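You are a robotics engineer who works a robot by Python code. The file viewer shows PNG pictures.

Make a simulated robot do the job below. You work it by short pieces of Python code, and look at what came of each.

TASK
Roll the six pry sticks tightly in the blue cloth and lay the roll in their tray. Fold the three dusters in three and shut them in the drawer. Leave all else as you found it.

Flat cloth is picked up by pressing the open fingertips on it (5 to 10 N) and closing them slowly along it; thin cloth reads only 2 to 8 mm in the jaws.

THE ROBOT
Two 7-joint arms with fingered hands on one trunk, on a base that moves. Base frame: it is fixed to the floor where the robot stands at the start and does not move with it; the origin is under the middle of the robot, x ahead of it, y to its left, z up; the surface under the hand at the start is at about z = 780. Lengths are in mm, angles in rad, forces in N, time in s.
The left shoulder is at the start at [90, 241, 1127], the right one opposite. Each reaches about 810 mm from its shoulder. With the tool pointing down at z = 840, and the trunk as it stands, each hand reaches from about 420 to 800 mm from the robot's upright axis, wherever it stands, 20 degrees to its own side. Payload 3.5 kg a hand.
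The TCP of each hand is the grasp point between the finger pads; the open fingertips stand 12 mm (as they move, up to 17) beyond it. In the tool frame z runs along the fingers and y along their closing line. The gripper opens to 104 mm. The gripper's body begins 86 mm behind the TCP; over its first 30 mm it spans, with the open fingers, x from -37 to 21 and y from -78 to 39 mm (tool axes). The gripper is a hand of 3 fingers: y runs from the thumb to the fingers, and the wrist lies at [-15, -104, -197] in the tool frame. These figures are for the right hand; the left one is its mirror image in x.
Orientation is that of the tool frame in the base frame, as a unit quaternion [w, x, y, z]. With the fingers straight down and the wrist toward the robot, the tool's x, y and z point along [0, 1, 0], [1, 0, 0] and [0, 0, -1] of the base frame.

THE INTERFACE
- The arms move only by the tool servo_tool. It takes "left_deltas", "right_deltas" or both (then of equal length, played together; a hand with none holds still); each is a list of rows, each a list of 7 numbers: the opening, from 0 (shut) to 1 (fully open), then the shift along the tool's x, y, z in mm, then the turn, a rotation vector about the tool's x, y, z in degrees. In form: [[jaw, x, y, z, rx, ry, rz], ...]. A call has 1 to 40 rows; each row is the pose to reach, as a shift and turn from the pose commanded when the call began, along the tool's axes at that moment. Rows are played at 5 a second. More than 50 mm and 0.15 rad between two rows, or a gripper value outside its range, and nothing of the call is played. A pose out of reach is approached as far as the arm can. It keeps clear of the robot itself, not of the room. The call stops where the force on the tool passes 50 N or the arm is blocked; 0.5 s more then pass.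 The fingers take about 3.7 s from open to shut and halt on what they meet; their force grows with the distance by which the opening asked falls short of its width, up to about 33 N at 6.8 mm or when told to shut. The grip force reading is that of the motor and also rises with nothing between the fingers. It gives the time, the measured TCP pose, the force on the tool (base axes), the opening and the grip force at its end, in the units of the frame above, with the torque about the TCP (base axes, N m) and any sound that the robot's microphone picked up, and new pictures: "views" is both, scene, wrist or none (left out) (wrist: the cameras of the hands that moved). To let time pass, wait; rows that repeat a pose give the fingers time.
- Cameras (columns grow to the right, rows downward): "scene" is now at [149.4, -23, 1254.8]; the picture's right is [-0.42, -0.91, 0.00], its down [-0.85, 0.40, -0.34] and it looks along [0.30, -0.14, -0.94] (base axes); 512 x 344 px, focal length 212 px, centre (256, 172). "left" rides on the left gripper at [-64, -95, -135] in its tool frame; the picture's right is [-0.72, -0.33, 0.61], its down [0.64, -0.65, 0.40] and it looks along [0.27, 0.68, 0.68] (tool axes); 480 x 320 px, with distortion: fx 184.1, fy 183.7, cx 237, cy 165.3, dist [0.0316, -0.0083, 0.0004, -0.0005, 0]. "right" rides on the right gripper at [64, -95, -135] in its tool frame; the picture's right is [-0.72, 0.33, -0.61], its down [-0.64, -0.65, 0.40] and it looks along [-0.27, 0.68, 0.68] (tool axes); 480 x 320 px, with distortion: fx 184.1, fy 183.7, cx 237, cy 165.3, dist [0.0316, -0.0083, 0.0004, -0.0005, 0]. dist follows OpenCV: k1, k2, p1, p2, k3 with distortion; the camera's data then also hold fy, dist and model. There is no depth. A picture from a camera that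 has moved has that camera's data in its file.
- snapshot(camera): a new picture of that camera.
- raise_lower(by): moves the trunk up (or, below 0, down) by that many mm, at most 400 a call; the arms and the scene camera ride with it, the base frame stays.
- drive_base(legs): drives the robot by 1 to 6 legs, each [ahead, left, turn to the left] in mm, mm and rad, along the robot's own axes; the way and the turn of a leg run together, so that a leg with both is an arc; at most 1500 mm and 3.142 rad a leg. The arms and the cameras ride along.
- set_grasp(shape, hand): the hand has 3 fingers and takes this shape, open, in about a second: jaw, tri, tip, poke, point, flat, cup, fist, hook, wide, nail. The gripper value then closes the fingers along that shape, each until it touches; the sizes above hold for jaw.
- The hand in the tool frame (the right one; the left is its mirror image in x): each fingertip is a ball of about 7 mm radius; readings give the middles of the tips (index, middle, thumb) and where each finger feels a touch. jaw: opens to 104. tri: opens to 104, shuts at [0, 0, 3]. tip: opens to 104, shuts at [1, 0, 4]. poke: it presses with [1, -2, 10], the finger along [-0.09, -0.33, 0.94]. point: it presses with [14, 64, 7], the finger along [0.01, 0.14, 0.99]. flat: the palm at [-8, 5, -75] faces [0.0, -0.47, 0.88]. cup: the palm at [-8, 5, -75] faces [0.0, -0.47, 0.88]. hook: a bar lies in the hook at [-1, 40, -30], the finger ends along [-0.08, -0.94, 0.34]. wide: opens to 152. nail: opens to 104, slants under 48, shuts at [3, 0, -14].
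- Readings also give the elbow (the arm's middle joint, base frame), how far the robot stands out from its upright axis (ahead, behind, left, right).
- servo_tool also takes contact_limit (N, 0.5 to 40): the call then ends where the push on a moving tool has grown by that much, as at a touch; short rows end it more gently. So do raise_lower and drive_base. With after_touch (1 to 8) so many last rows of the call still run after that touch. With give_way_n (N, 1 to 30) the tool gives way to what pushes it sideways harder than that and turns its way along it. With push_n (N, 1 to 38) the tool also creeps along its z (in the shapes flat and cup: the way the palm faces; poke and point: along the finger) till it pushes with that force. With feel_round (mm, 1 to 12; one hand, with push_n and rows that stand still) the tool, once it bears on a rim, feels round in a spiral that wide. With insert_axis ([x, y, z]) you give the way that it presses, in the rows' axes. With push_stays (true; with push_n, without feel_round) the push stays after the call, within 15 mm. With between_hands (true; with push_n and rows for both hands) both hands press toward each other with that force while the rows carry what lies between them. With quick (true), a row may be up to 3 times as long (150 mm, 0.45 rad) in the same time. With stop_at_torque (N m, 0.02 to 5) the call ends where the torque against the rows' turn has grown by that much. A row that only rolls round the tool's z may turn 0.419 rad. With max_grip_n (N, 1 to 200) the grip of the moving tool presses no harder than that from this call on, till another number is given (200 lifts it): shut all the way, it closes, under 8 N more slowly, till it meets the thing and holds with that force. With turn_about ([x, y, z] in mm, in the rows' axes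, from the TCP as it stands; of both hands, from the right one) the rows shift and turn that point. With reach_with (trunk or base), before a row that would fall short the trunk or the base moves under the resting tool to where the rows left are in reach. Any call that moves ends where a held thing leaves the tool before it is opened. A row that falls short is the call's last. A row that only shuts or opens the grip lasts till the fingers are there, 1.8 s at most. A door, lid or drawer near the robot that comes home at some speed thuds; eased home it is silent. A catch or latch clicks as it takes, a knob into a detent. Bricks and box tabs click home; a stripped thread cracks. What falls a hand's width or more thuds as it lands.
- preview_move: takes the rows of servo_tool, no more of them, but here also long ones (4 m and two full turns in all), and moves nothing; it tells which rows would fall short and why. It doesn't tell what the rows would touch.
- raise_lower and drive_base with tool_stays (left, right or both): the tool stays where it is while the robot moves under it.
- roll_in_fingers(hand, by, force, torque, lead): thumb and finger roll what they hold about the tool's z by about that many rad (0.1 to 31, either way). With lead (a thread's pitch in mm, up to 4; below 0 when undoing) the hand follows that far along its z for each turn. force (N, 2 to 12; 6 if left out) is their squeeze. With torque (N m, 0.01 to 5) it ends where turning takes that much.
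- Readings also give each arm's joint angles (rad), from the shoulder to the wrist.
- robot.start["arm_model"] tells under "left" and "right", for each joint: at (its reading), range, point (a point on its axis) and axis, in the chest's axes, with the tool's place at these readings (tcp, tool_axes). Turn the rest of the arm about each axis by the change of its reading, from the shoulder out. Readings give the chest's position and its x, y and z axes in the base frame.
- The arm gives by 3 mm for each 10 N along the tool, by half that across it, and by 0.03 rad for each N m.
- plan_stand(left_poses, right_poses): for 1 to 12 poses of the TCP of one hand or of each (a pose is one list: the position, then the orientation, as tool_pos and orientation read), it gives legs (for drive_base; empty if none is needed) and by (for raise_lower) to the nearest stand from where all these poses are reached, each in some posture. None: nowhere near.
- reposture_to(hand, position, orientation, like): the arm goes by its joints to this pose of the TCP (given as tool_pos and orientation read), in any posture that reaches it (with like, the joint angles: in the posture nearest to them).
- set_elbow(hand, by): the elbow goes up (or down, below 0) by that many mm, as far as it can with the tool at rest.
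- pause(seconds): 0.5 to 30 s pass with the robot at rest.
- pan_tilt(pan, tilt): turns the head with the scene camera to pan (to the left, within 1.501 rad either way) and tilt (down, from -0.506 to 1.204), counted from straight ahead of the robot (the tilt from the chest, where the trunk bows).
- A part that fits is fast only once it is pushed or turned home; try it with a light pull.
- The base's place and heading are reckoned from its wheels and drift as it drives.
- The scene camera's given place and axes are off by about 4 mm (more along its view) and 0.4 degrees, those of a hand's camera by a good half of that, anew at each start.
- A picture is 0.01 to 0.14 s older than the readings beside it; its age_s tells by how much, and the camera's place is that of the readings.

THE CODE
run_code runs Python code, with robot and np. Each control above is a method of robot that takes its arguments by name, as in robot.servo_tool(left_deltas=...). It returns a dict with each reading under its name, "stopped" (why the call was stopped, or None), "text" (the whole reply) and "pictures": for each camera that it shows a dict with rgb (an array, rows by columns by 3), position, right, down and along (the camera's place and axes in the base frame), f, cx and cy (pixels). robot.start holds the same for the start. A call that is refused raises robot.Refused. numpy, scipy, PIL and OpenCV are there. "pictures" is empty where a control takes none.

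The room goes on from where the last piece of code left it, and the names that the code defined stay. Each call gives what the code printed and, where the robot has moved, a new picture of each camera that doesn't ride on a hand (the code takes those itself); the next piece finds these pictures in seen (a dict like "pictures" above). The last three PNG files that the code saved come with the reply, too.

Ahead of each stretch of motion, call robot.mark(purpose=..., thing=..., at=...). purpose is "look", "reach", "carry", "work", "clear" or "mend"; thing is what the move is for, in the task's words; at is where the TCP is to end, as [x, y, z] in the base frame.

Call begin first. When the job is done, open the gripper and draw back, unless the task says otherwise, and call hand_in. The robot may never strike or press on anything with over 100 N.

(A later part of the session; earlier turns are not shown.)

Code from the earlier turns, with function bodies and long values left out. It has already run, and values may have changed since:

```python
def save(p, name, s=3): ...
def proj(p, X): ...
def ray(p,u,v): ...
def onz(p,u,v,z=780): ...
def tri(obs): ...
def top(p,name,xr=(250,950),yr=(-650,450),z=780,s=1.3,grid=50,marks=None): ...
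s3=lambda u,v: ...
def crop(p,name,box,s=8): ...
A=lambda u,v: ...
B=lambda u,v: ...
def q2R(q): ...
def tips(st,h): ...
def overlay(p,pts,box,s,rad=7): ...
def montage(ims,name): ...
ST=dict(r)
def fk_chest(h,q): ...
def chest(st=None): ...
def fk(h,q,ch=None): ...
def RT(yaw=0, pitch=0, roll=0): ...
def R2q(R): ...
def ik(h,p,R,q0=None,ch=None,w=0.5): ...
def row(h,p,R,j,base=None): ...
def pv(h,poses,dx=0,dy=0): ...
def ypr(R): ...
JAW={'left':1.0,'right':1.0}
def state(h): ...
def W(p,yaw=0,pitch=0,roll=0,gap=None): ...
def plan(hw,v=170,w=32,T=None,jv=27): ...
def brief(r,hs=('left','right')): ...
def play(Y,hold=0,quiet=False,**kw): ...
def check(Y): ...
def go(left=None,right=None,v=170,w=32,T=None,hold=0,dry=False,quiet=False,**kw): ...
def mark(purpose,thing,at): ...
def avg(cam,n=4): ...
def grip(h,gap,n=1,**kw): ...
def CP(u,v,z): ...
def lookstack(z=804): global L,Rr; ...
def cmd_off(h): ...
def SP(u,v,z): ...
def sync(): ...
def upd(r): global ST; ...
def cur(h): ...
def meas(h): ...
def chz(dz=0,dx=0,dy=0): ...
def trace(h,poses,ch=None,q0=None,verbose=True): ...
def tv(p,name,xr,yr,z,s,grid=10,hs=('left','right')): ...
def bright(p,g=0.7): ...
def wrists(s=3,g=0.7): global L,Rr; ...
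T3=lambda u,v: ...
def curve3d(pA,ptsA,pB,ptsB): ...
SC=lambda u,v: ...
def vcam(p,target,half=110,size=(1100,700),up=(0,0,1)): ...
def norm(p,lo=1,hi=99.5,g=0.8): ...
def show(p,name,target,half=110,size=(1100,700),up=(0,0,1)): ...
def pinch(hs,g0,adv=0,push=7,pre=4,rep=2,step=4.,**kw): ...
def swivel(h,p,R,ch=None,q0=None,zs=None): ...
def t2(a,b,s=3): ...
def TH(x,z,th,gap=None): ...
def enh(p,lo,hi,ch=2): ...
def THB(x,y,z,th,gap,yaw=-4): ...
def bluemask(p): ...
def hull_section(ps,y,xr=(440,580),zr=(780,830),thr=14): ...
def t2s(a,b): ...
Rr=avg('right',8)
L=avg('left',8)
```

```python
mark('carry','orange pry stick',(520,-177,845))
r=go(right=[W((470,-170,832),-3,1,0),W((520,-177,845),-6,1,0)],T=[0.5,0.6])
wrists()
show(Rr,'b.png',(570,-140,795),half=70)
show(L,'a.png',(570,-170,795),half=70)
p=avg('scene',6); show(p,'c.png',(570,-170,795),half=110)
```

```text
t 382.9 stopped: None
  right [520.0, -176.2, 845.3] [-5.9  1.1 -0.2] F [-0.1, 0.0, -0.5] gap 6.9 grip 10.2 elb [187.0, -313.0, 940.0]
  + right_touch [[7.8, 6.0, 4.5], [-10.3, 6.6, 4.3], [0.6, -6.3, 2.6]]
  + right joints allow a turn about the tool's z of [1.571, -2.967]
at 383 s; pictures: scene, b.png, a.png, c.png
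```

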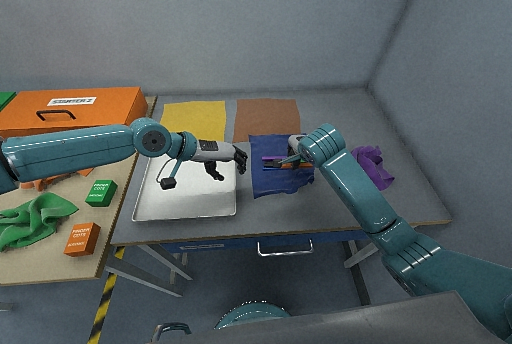

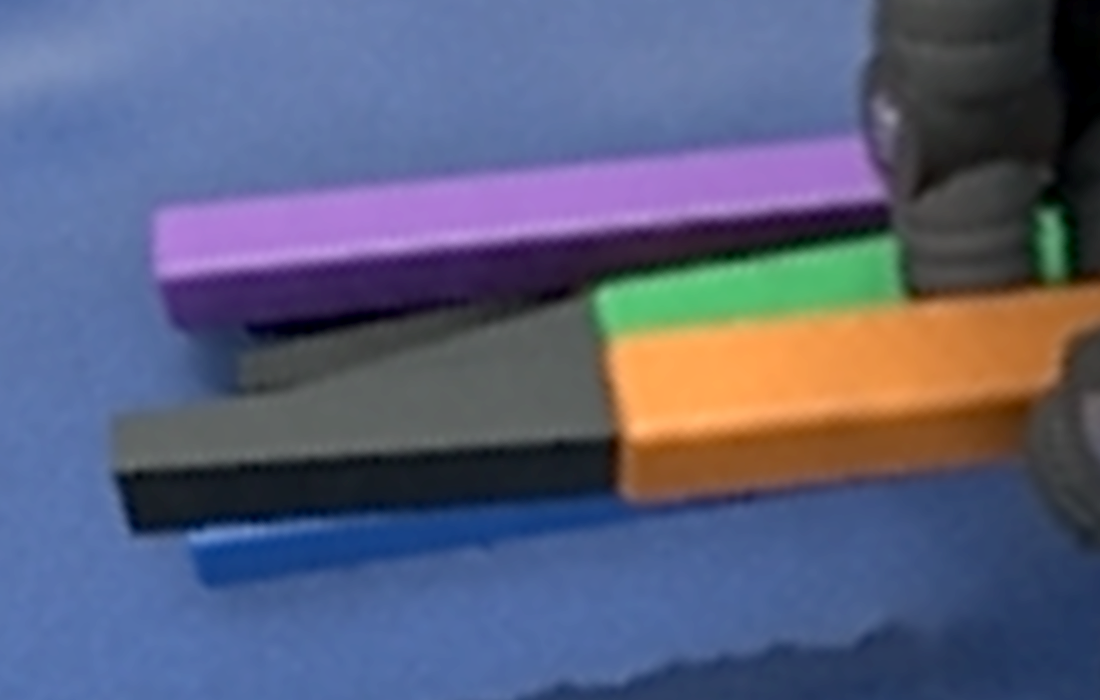

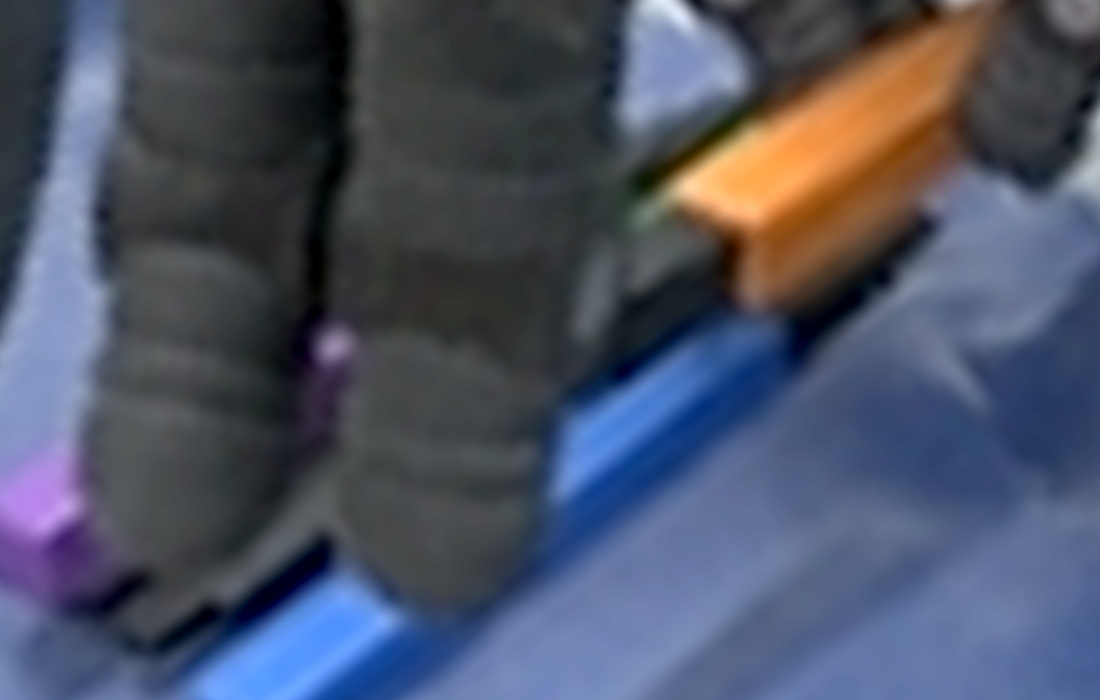

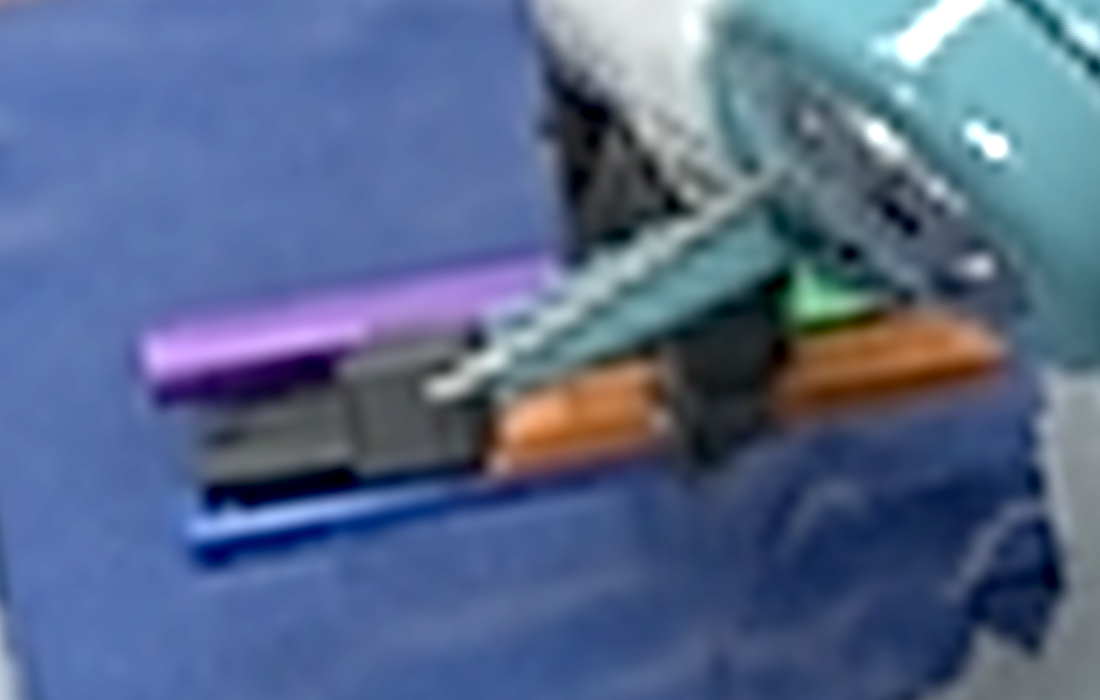

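```python
top(Rr,'a.png',xr=(520,620),yr=(-260,-70),z=806,s=7,grid=10)
top(Rr,'b.png',xr=(520,620),yr=(-260,-70),z=794.5,s=7,grid=10)
save(bright(Rr,0.7),'c.png',3)
```

```text
at 383 s; pictures: a.png, b.png, c.png
```

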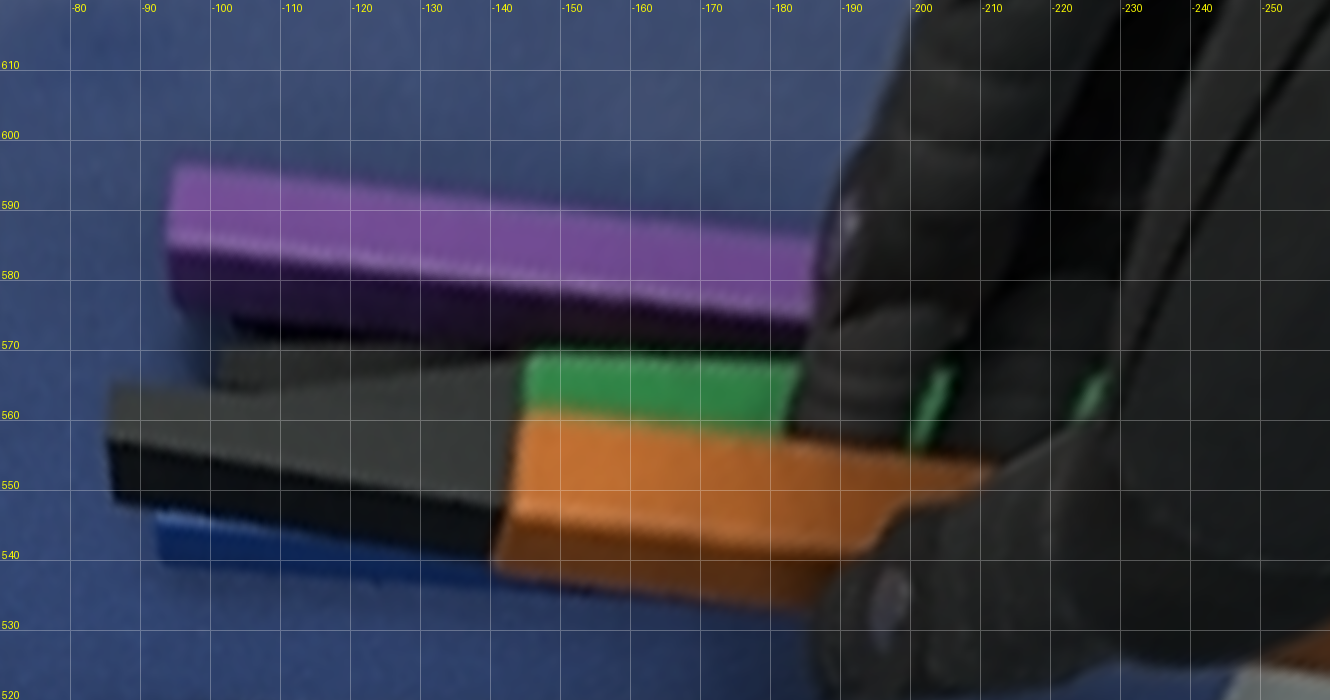

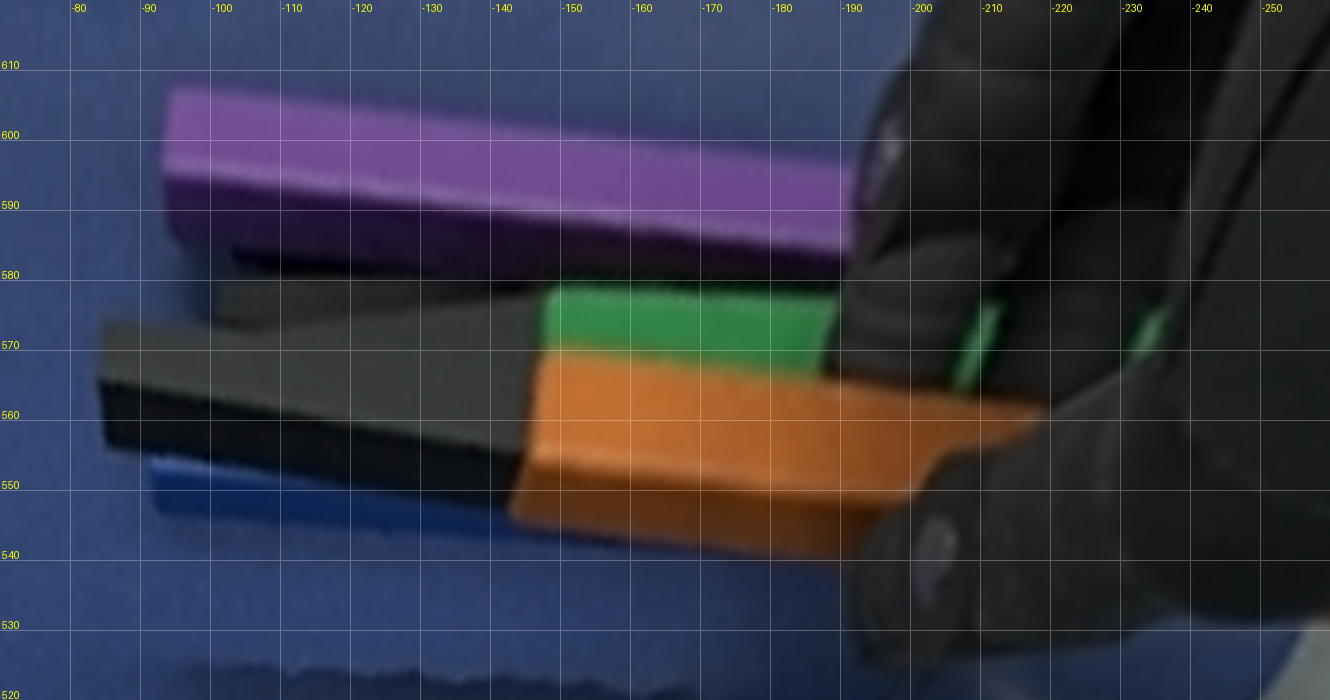

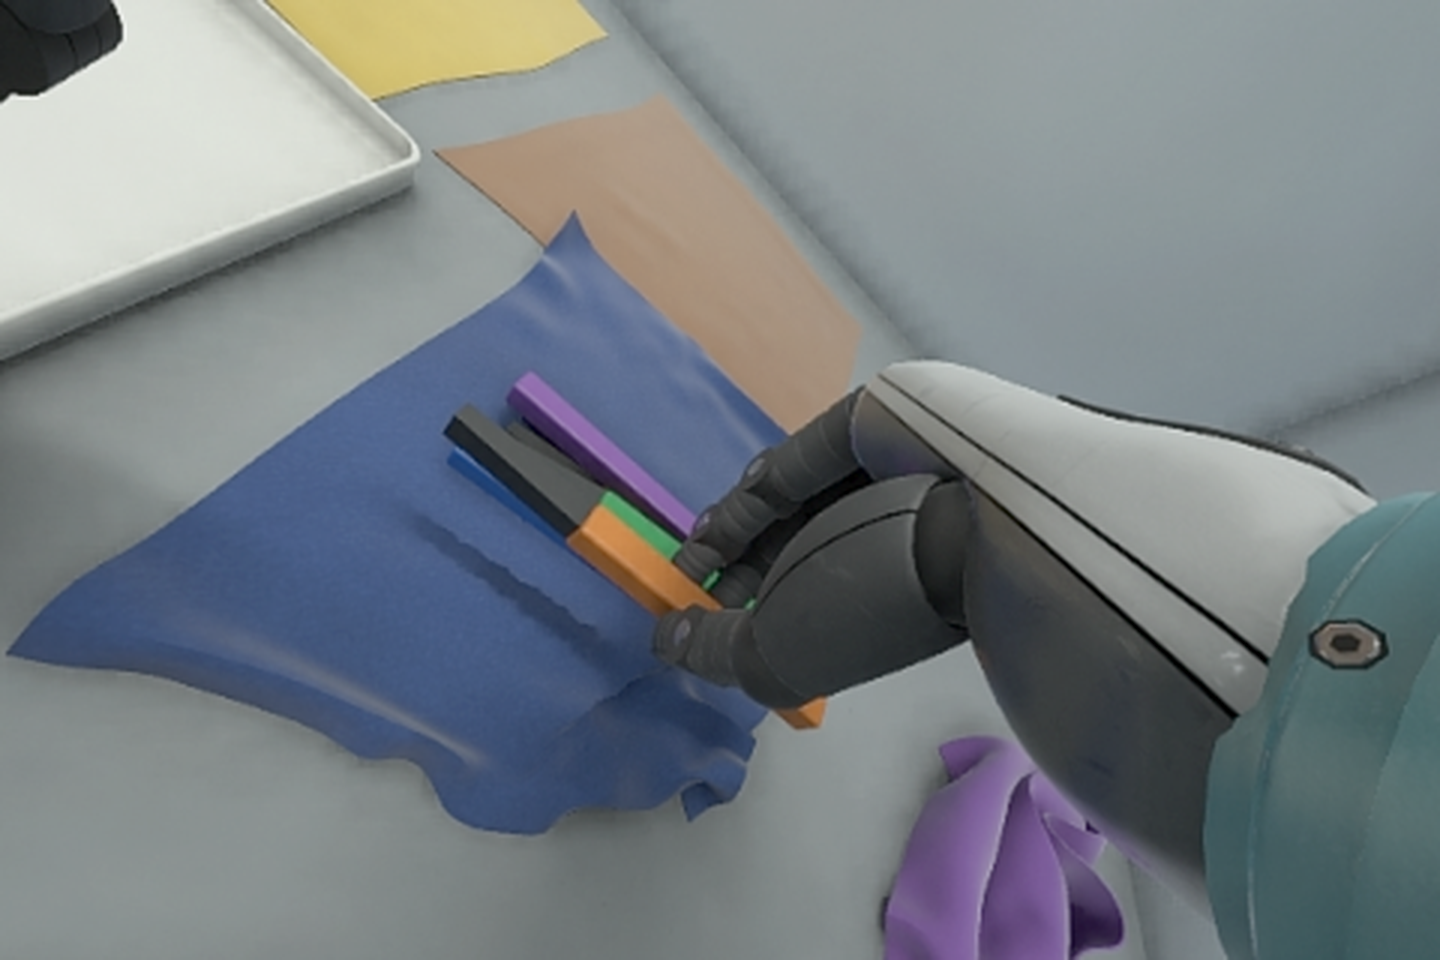

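```python
mark('carry','orange pry stick',(571,-183,820))
r=go(right=[W((560,-182,838),-4.6,1,0),W((571,-183,826),-4.4,1,0)],T=[0.6,0.5],hold=0)
r=go(right=[W((571,-183,819.5),-4.4,1,0)],T=[0.6],contact_limit=3)
wrists()
show(Rr,'b.png',(570,-140,805),half=70)
top(Rr,'c.png',xr=(520,620),yr=(-260,-70),z=818,s=7,grid=10)
```

```text
t 384.4 stopped: None
  right [570.9, -183.1, 825.8] [-4.7  0.9 -0. ] F [0.0, -0.2, -0.1] gap 6.9 grip 9.5 elb [217.0, -304.0, 953.0]
  + right_touch [[6.9, 5.4, 4.0], [-10.0, 6.3, 3.7], [-0.5, -5.5, 3.1]]
  + right joints allow a turn about the tool's z of [1.745, -1.92]
t 385.4 stopped: None
  right [571.2, -183.2, 819.4] [-4.2  0.9 -0. ] F [0.3, 0.0, -0.2] gap 6.9 grip 9.7 elb [215.0, -304.0, 952.0]
  + right_touch [[7.1, 5.4, 4.5], [-9.6, 6.0, 3.8], [-0.1, -6.6, 3.3]]
  + right joints allow a turn about the tool's z of [1.745, -1.92]
at 385 s; pictures: scene, a.png, b.png, c.png
```

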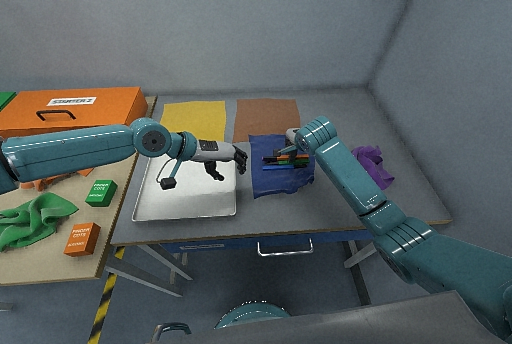

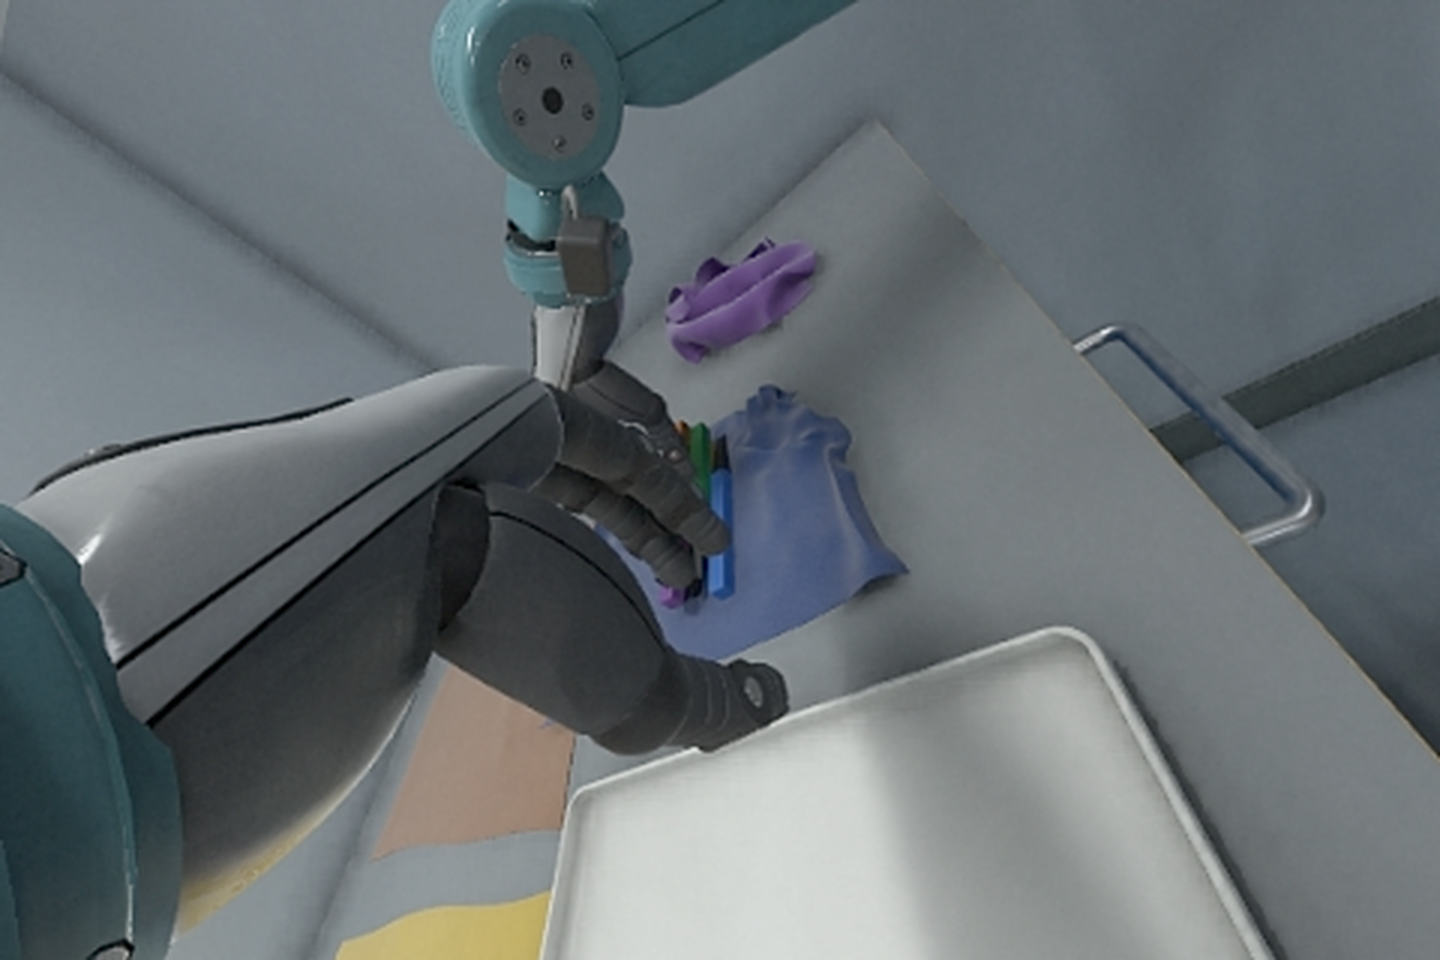

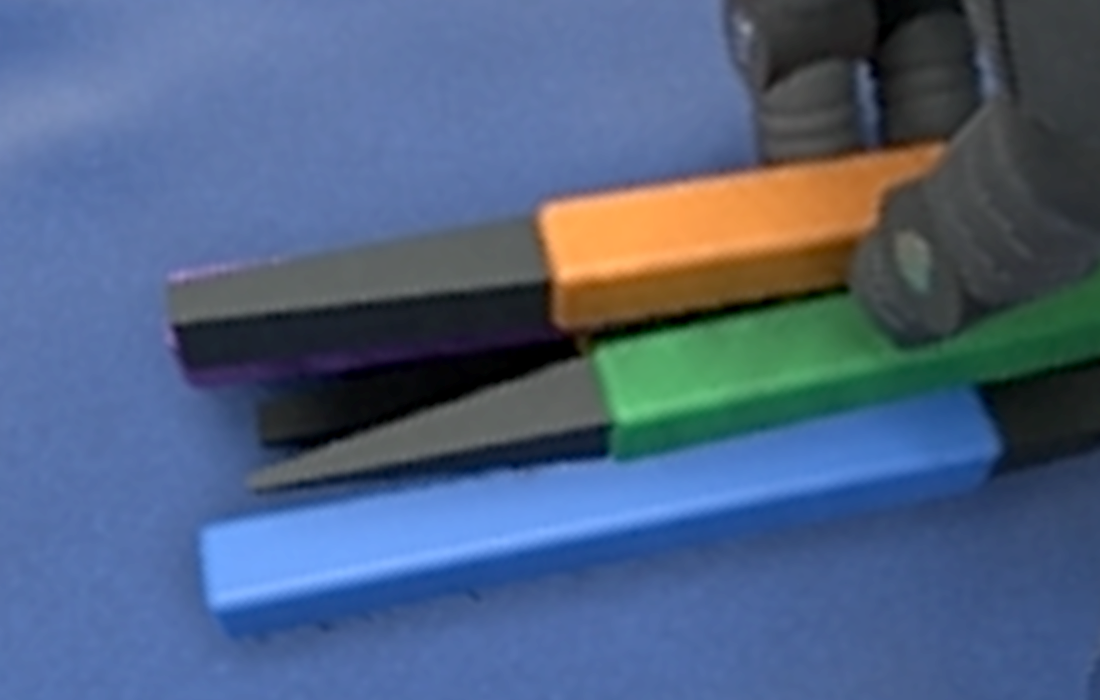

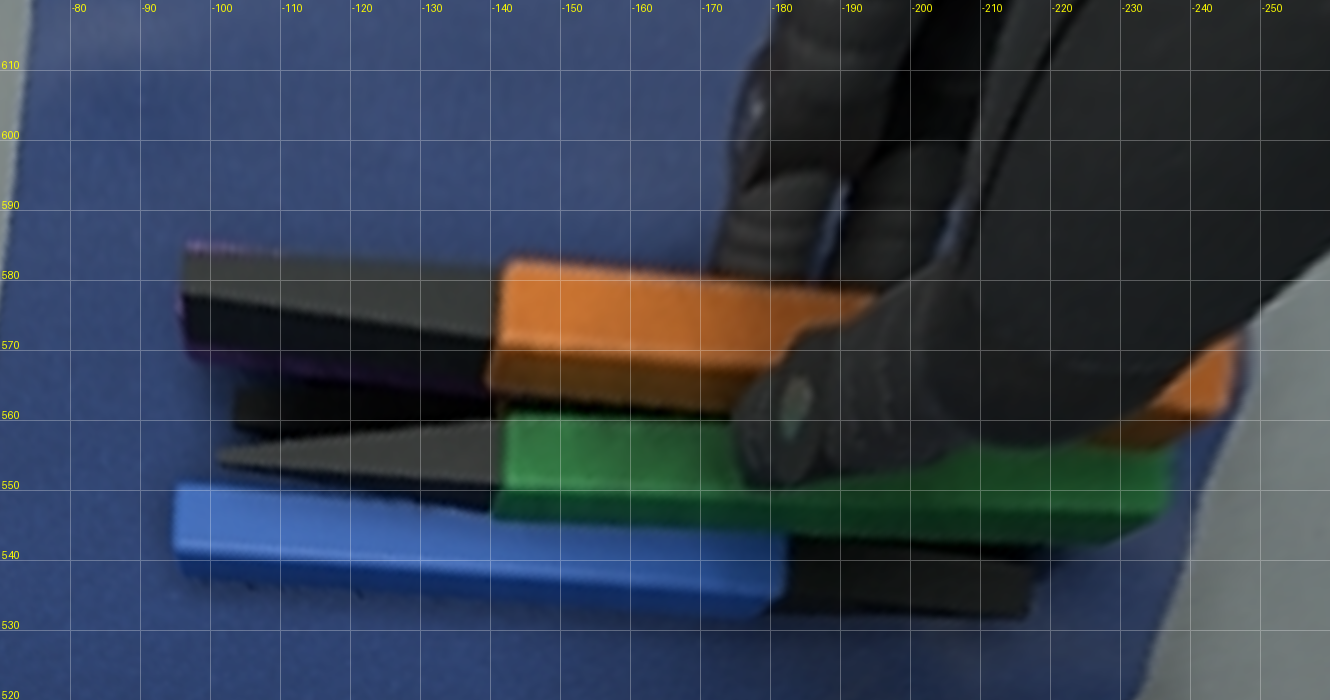

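```python
mark('carry','orange pry stick',(570.5,-183,816))
r=go(right=[W((570.5,-183,816),-4.4,1,0)],T=[0.8],contact_limit=3,hold=1)
wrists()
show(Rr,'b.png',(570,-140,805),half=70)
```

```text
t 386.8 stopped: stopped in row 5 (right hand): the force on the tool changed by as much as was asked; the commanded pose now lies on the row's line, as far along as the tool got
  right [570.7, -182.7, 818.3] [-4.2  1.4 -0. ] F [0.6, 0.2, 1.2] gap 6.9 grip 9.8 elb [213.0, -305.0, 951.0]
  + right_touch [[7.0, 6.1, 3.5], [-9.2, 6.8, 4.3], [1.5, -7.3, 4.1]]
  + right joints allow a turn about the tool's z of [1.745, -1.92]
  + stopped in row 5 (right hand) the force on the tool changed by as much as was asked; the commanded pose now lies on the row's line, as far along as the tool got
at 387 s; pictures: scene, a.png, b.png
```

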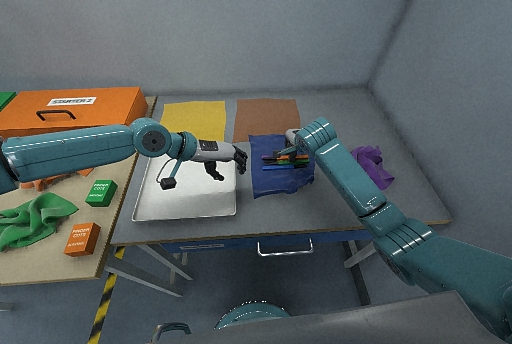

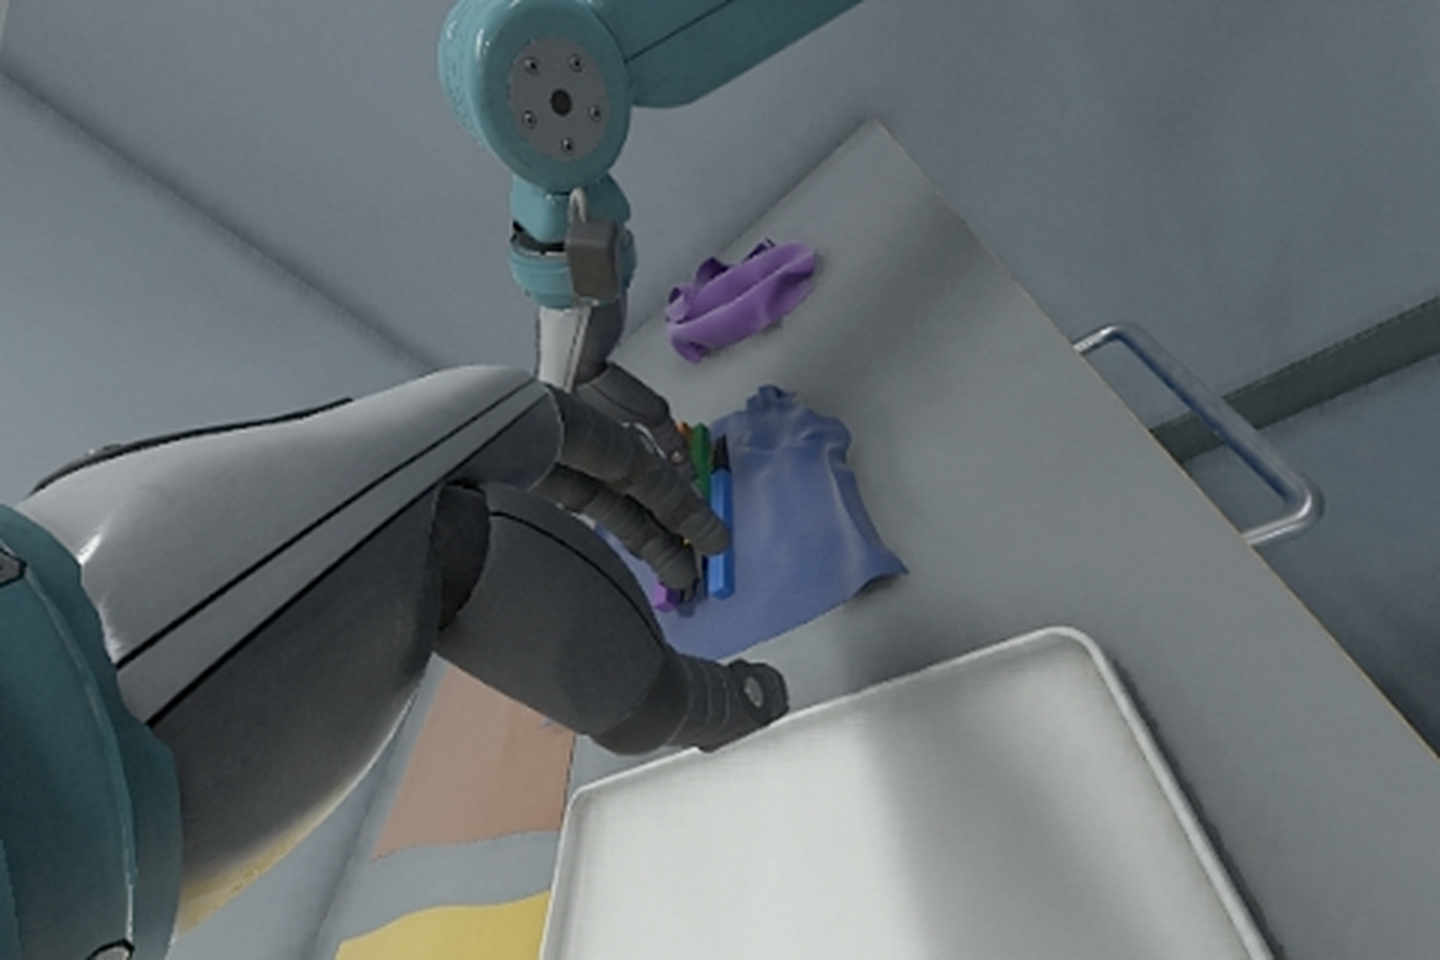

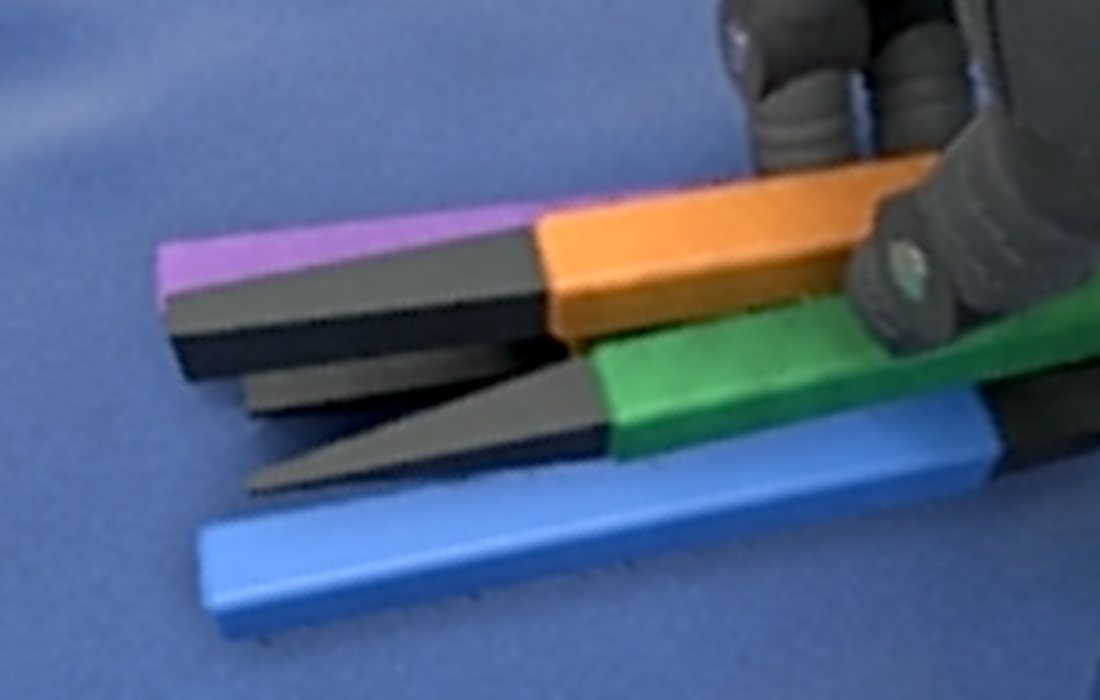

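```python
mark('clear','orange pry stick',(520,-250,860))
JAW['right']=6.9/104
r=go(right=[W((570.7,-183,819.6),-4.4,1,0,gap=9),W((570.7,-183,820.5),-4.4,1,0,gap=18)],T=[0.5,0.6])
r=go(right=[W((570,-184,845),-3,1,0,gap=24),W((530,-255,880),25,6,0,gap=38)],T=[0.6,1.1])
wrists()
p=avg('scene',6); top(p,'c.png',xr=(400,760),yr=(-340,0),z=785,s=3,grid=20)
```

```text
t 388.3 stopped: None
  right [570.5, -182.9, 820.4] [-4.2  0.9 -0. ] F [0.6, 0.3, 0.0] gap 15.6 grip 0.1 elb [215.0, -304.0, 952.0]
  + right joints allow a turn about the tool's z of [1.745, -1.92]
t 390.6 stopped: None
  right [530.1, -255.3, 879.3] [24.8  6.5  0.1] F [0.5, 0.3, 0.2] gap 34.5 grip 0.1 elb [170.0, -412.0, 981.0]
  + right joints allow a turn about the tool's z of [3.84, -2.967]
at 391 s; pictures: scene, a.png, b.png, c.png
```

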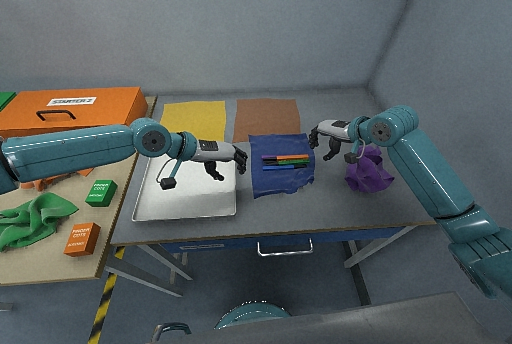

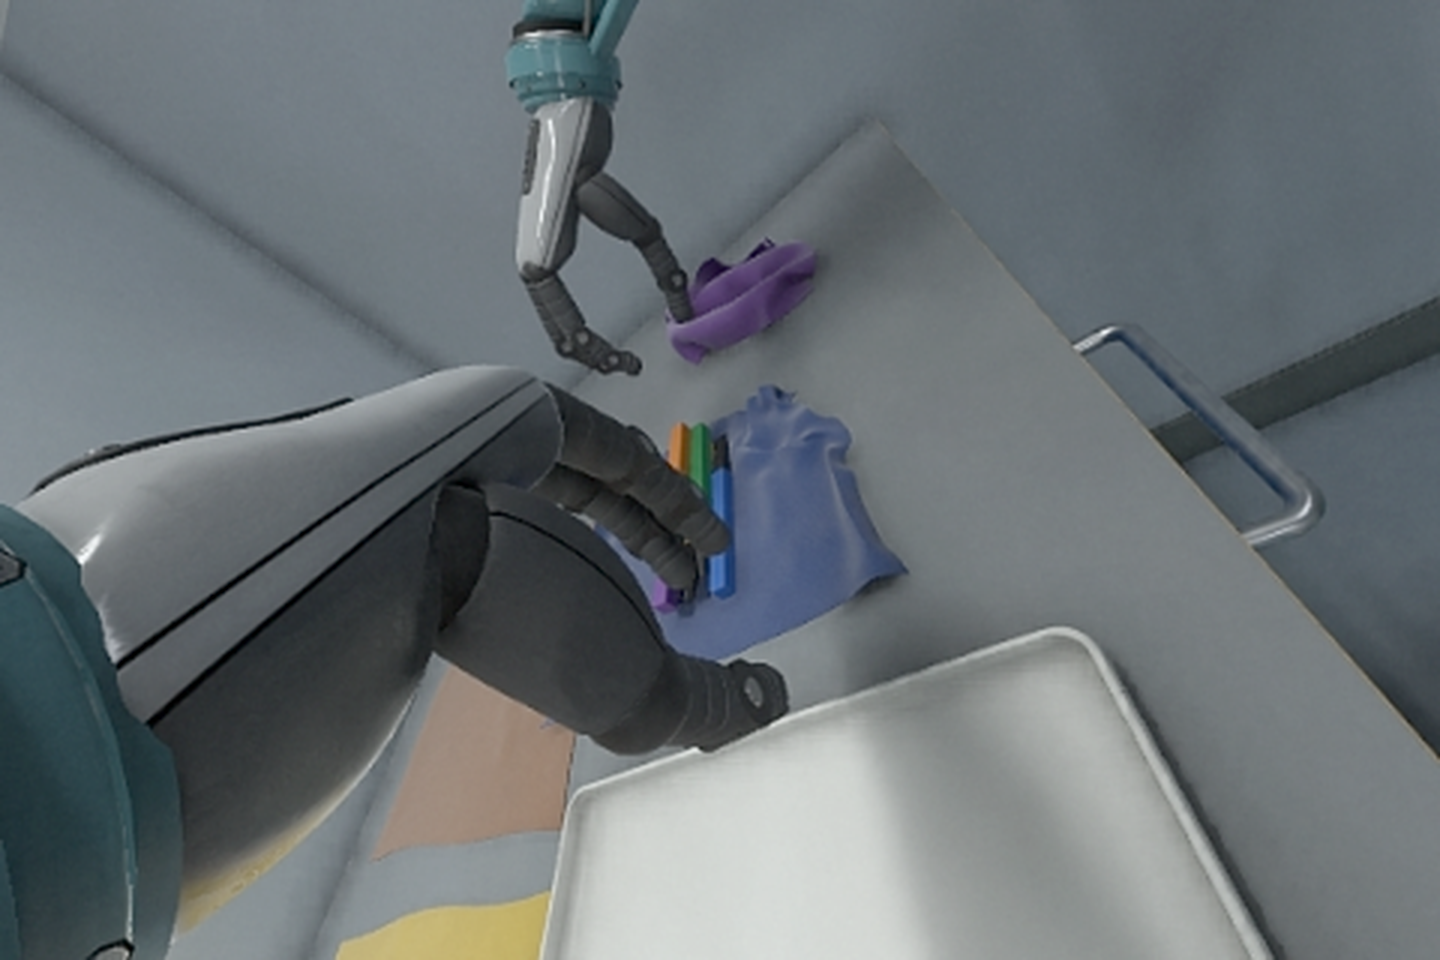

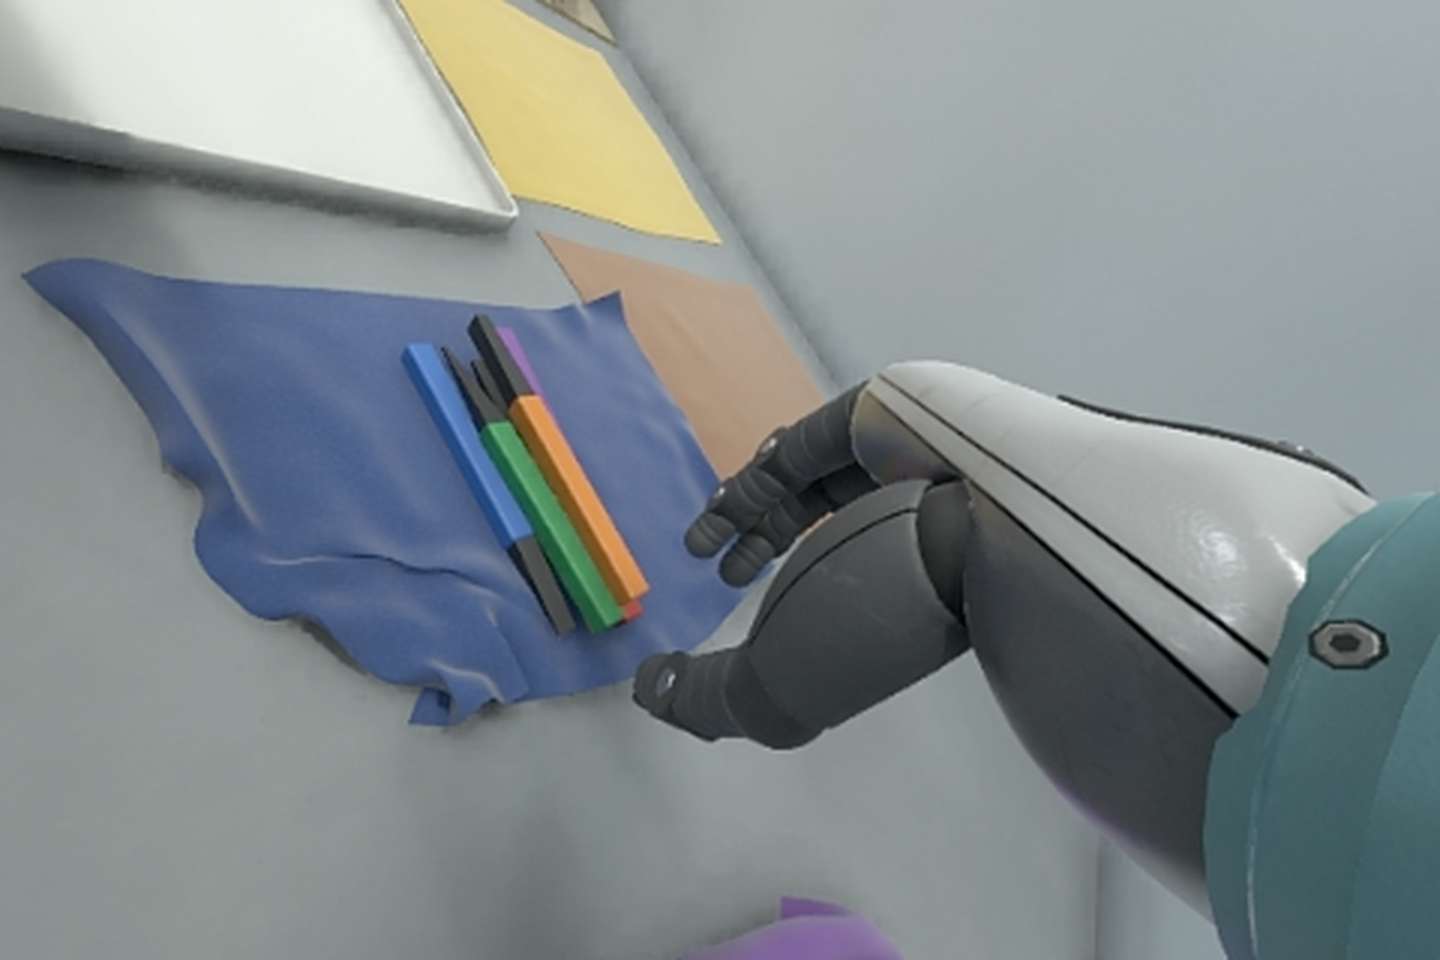

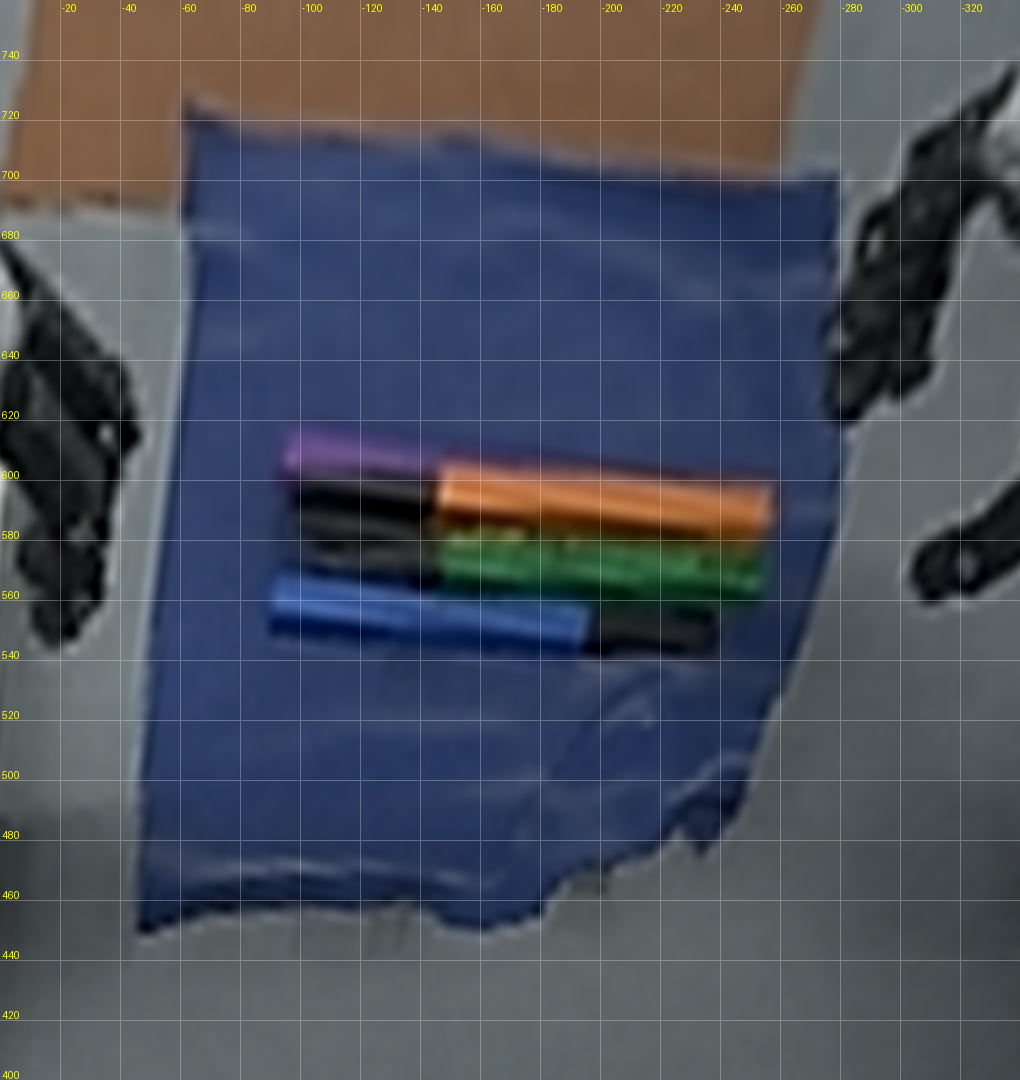

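```python
show(Rr,'a.png',(490,-225,786),half=60)
show(L,'b.png',(490,-225,786),half=70)
top(Rr,'c.png',xr=(420,620),yr=(-310,-30),z=784,s=4.5,grid=10)
for a,b in [((795,395),(410,724)),((905,571),(22,274))]:
    print(t2(a,b))
```

```text
(array([ 483.72160791, -237.47725557,  778.47197831]), array([1.3, 1.3]))
(array([453.83606714, -46.81479727, 783.19901391]), array([1.2, 1.2]))
at 391 s; pictures: a.png, b.png, c.png
```

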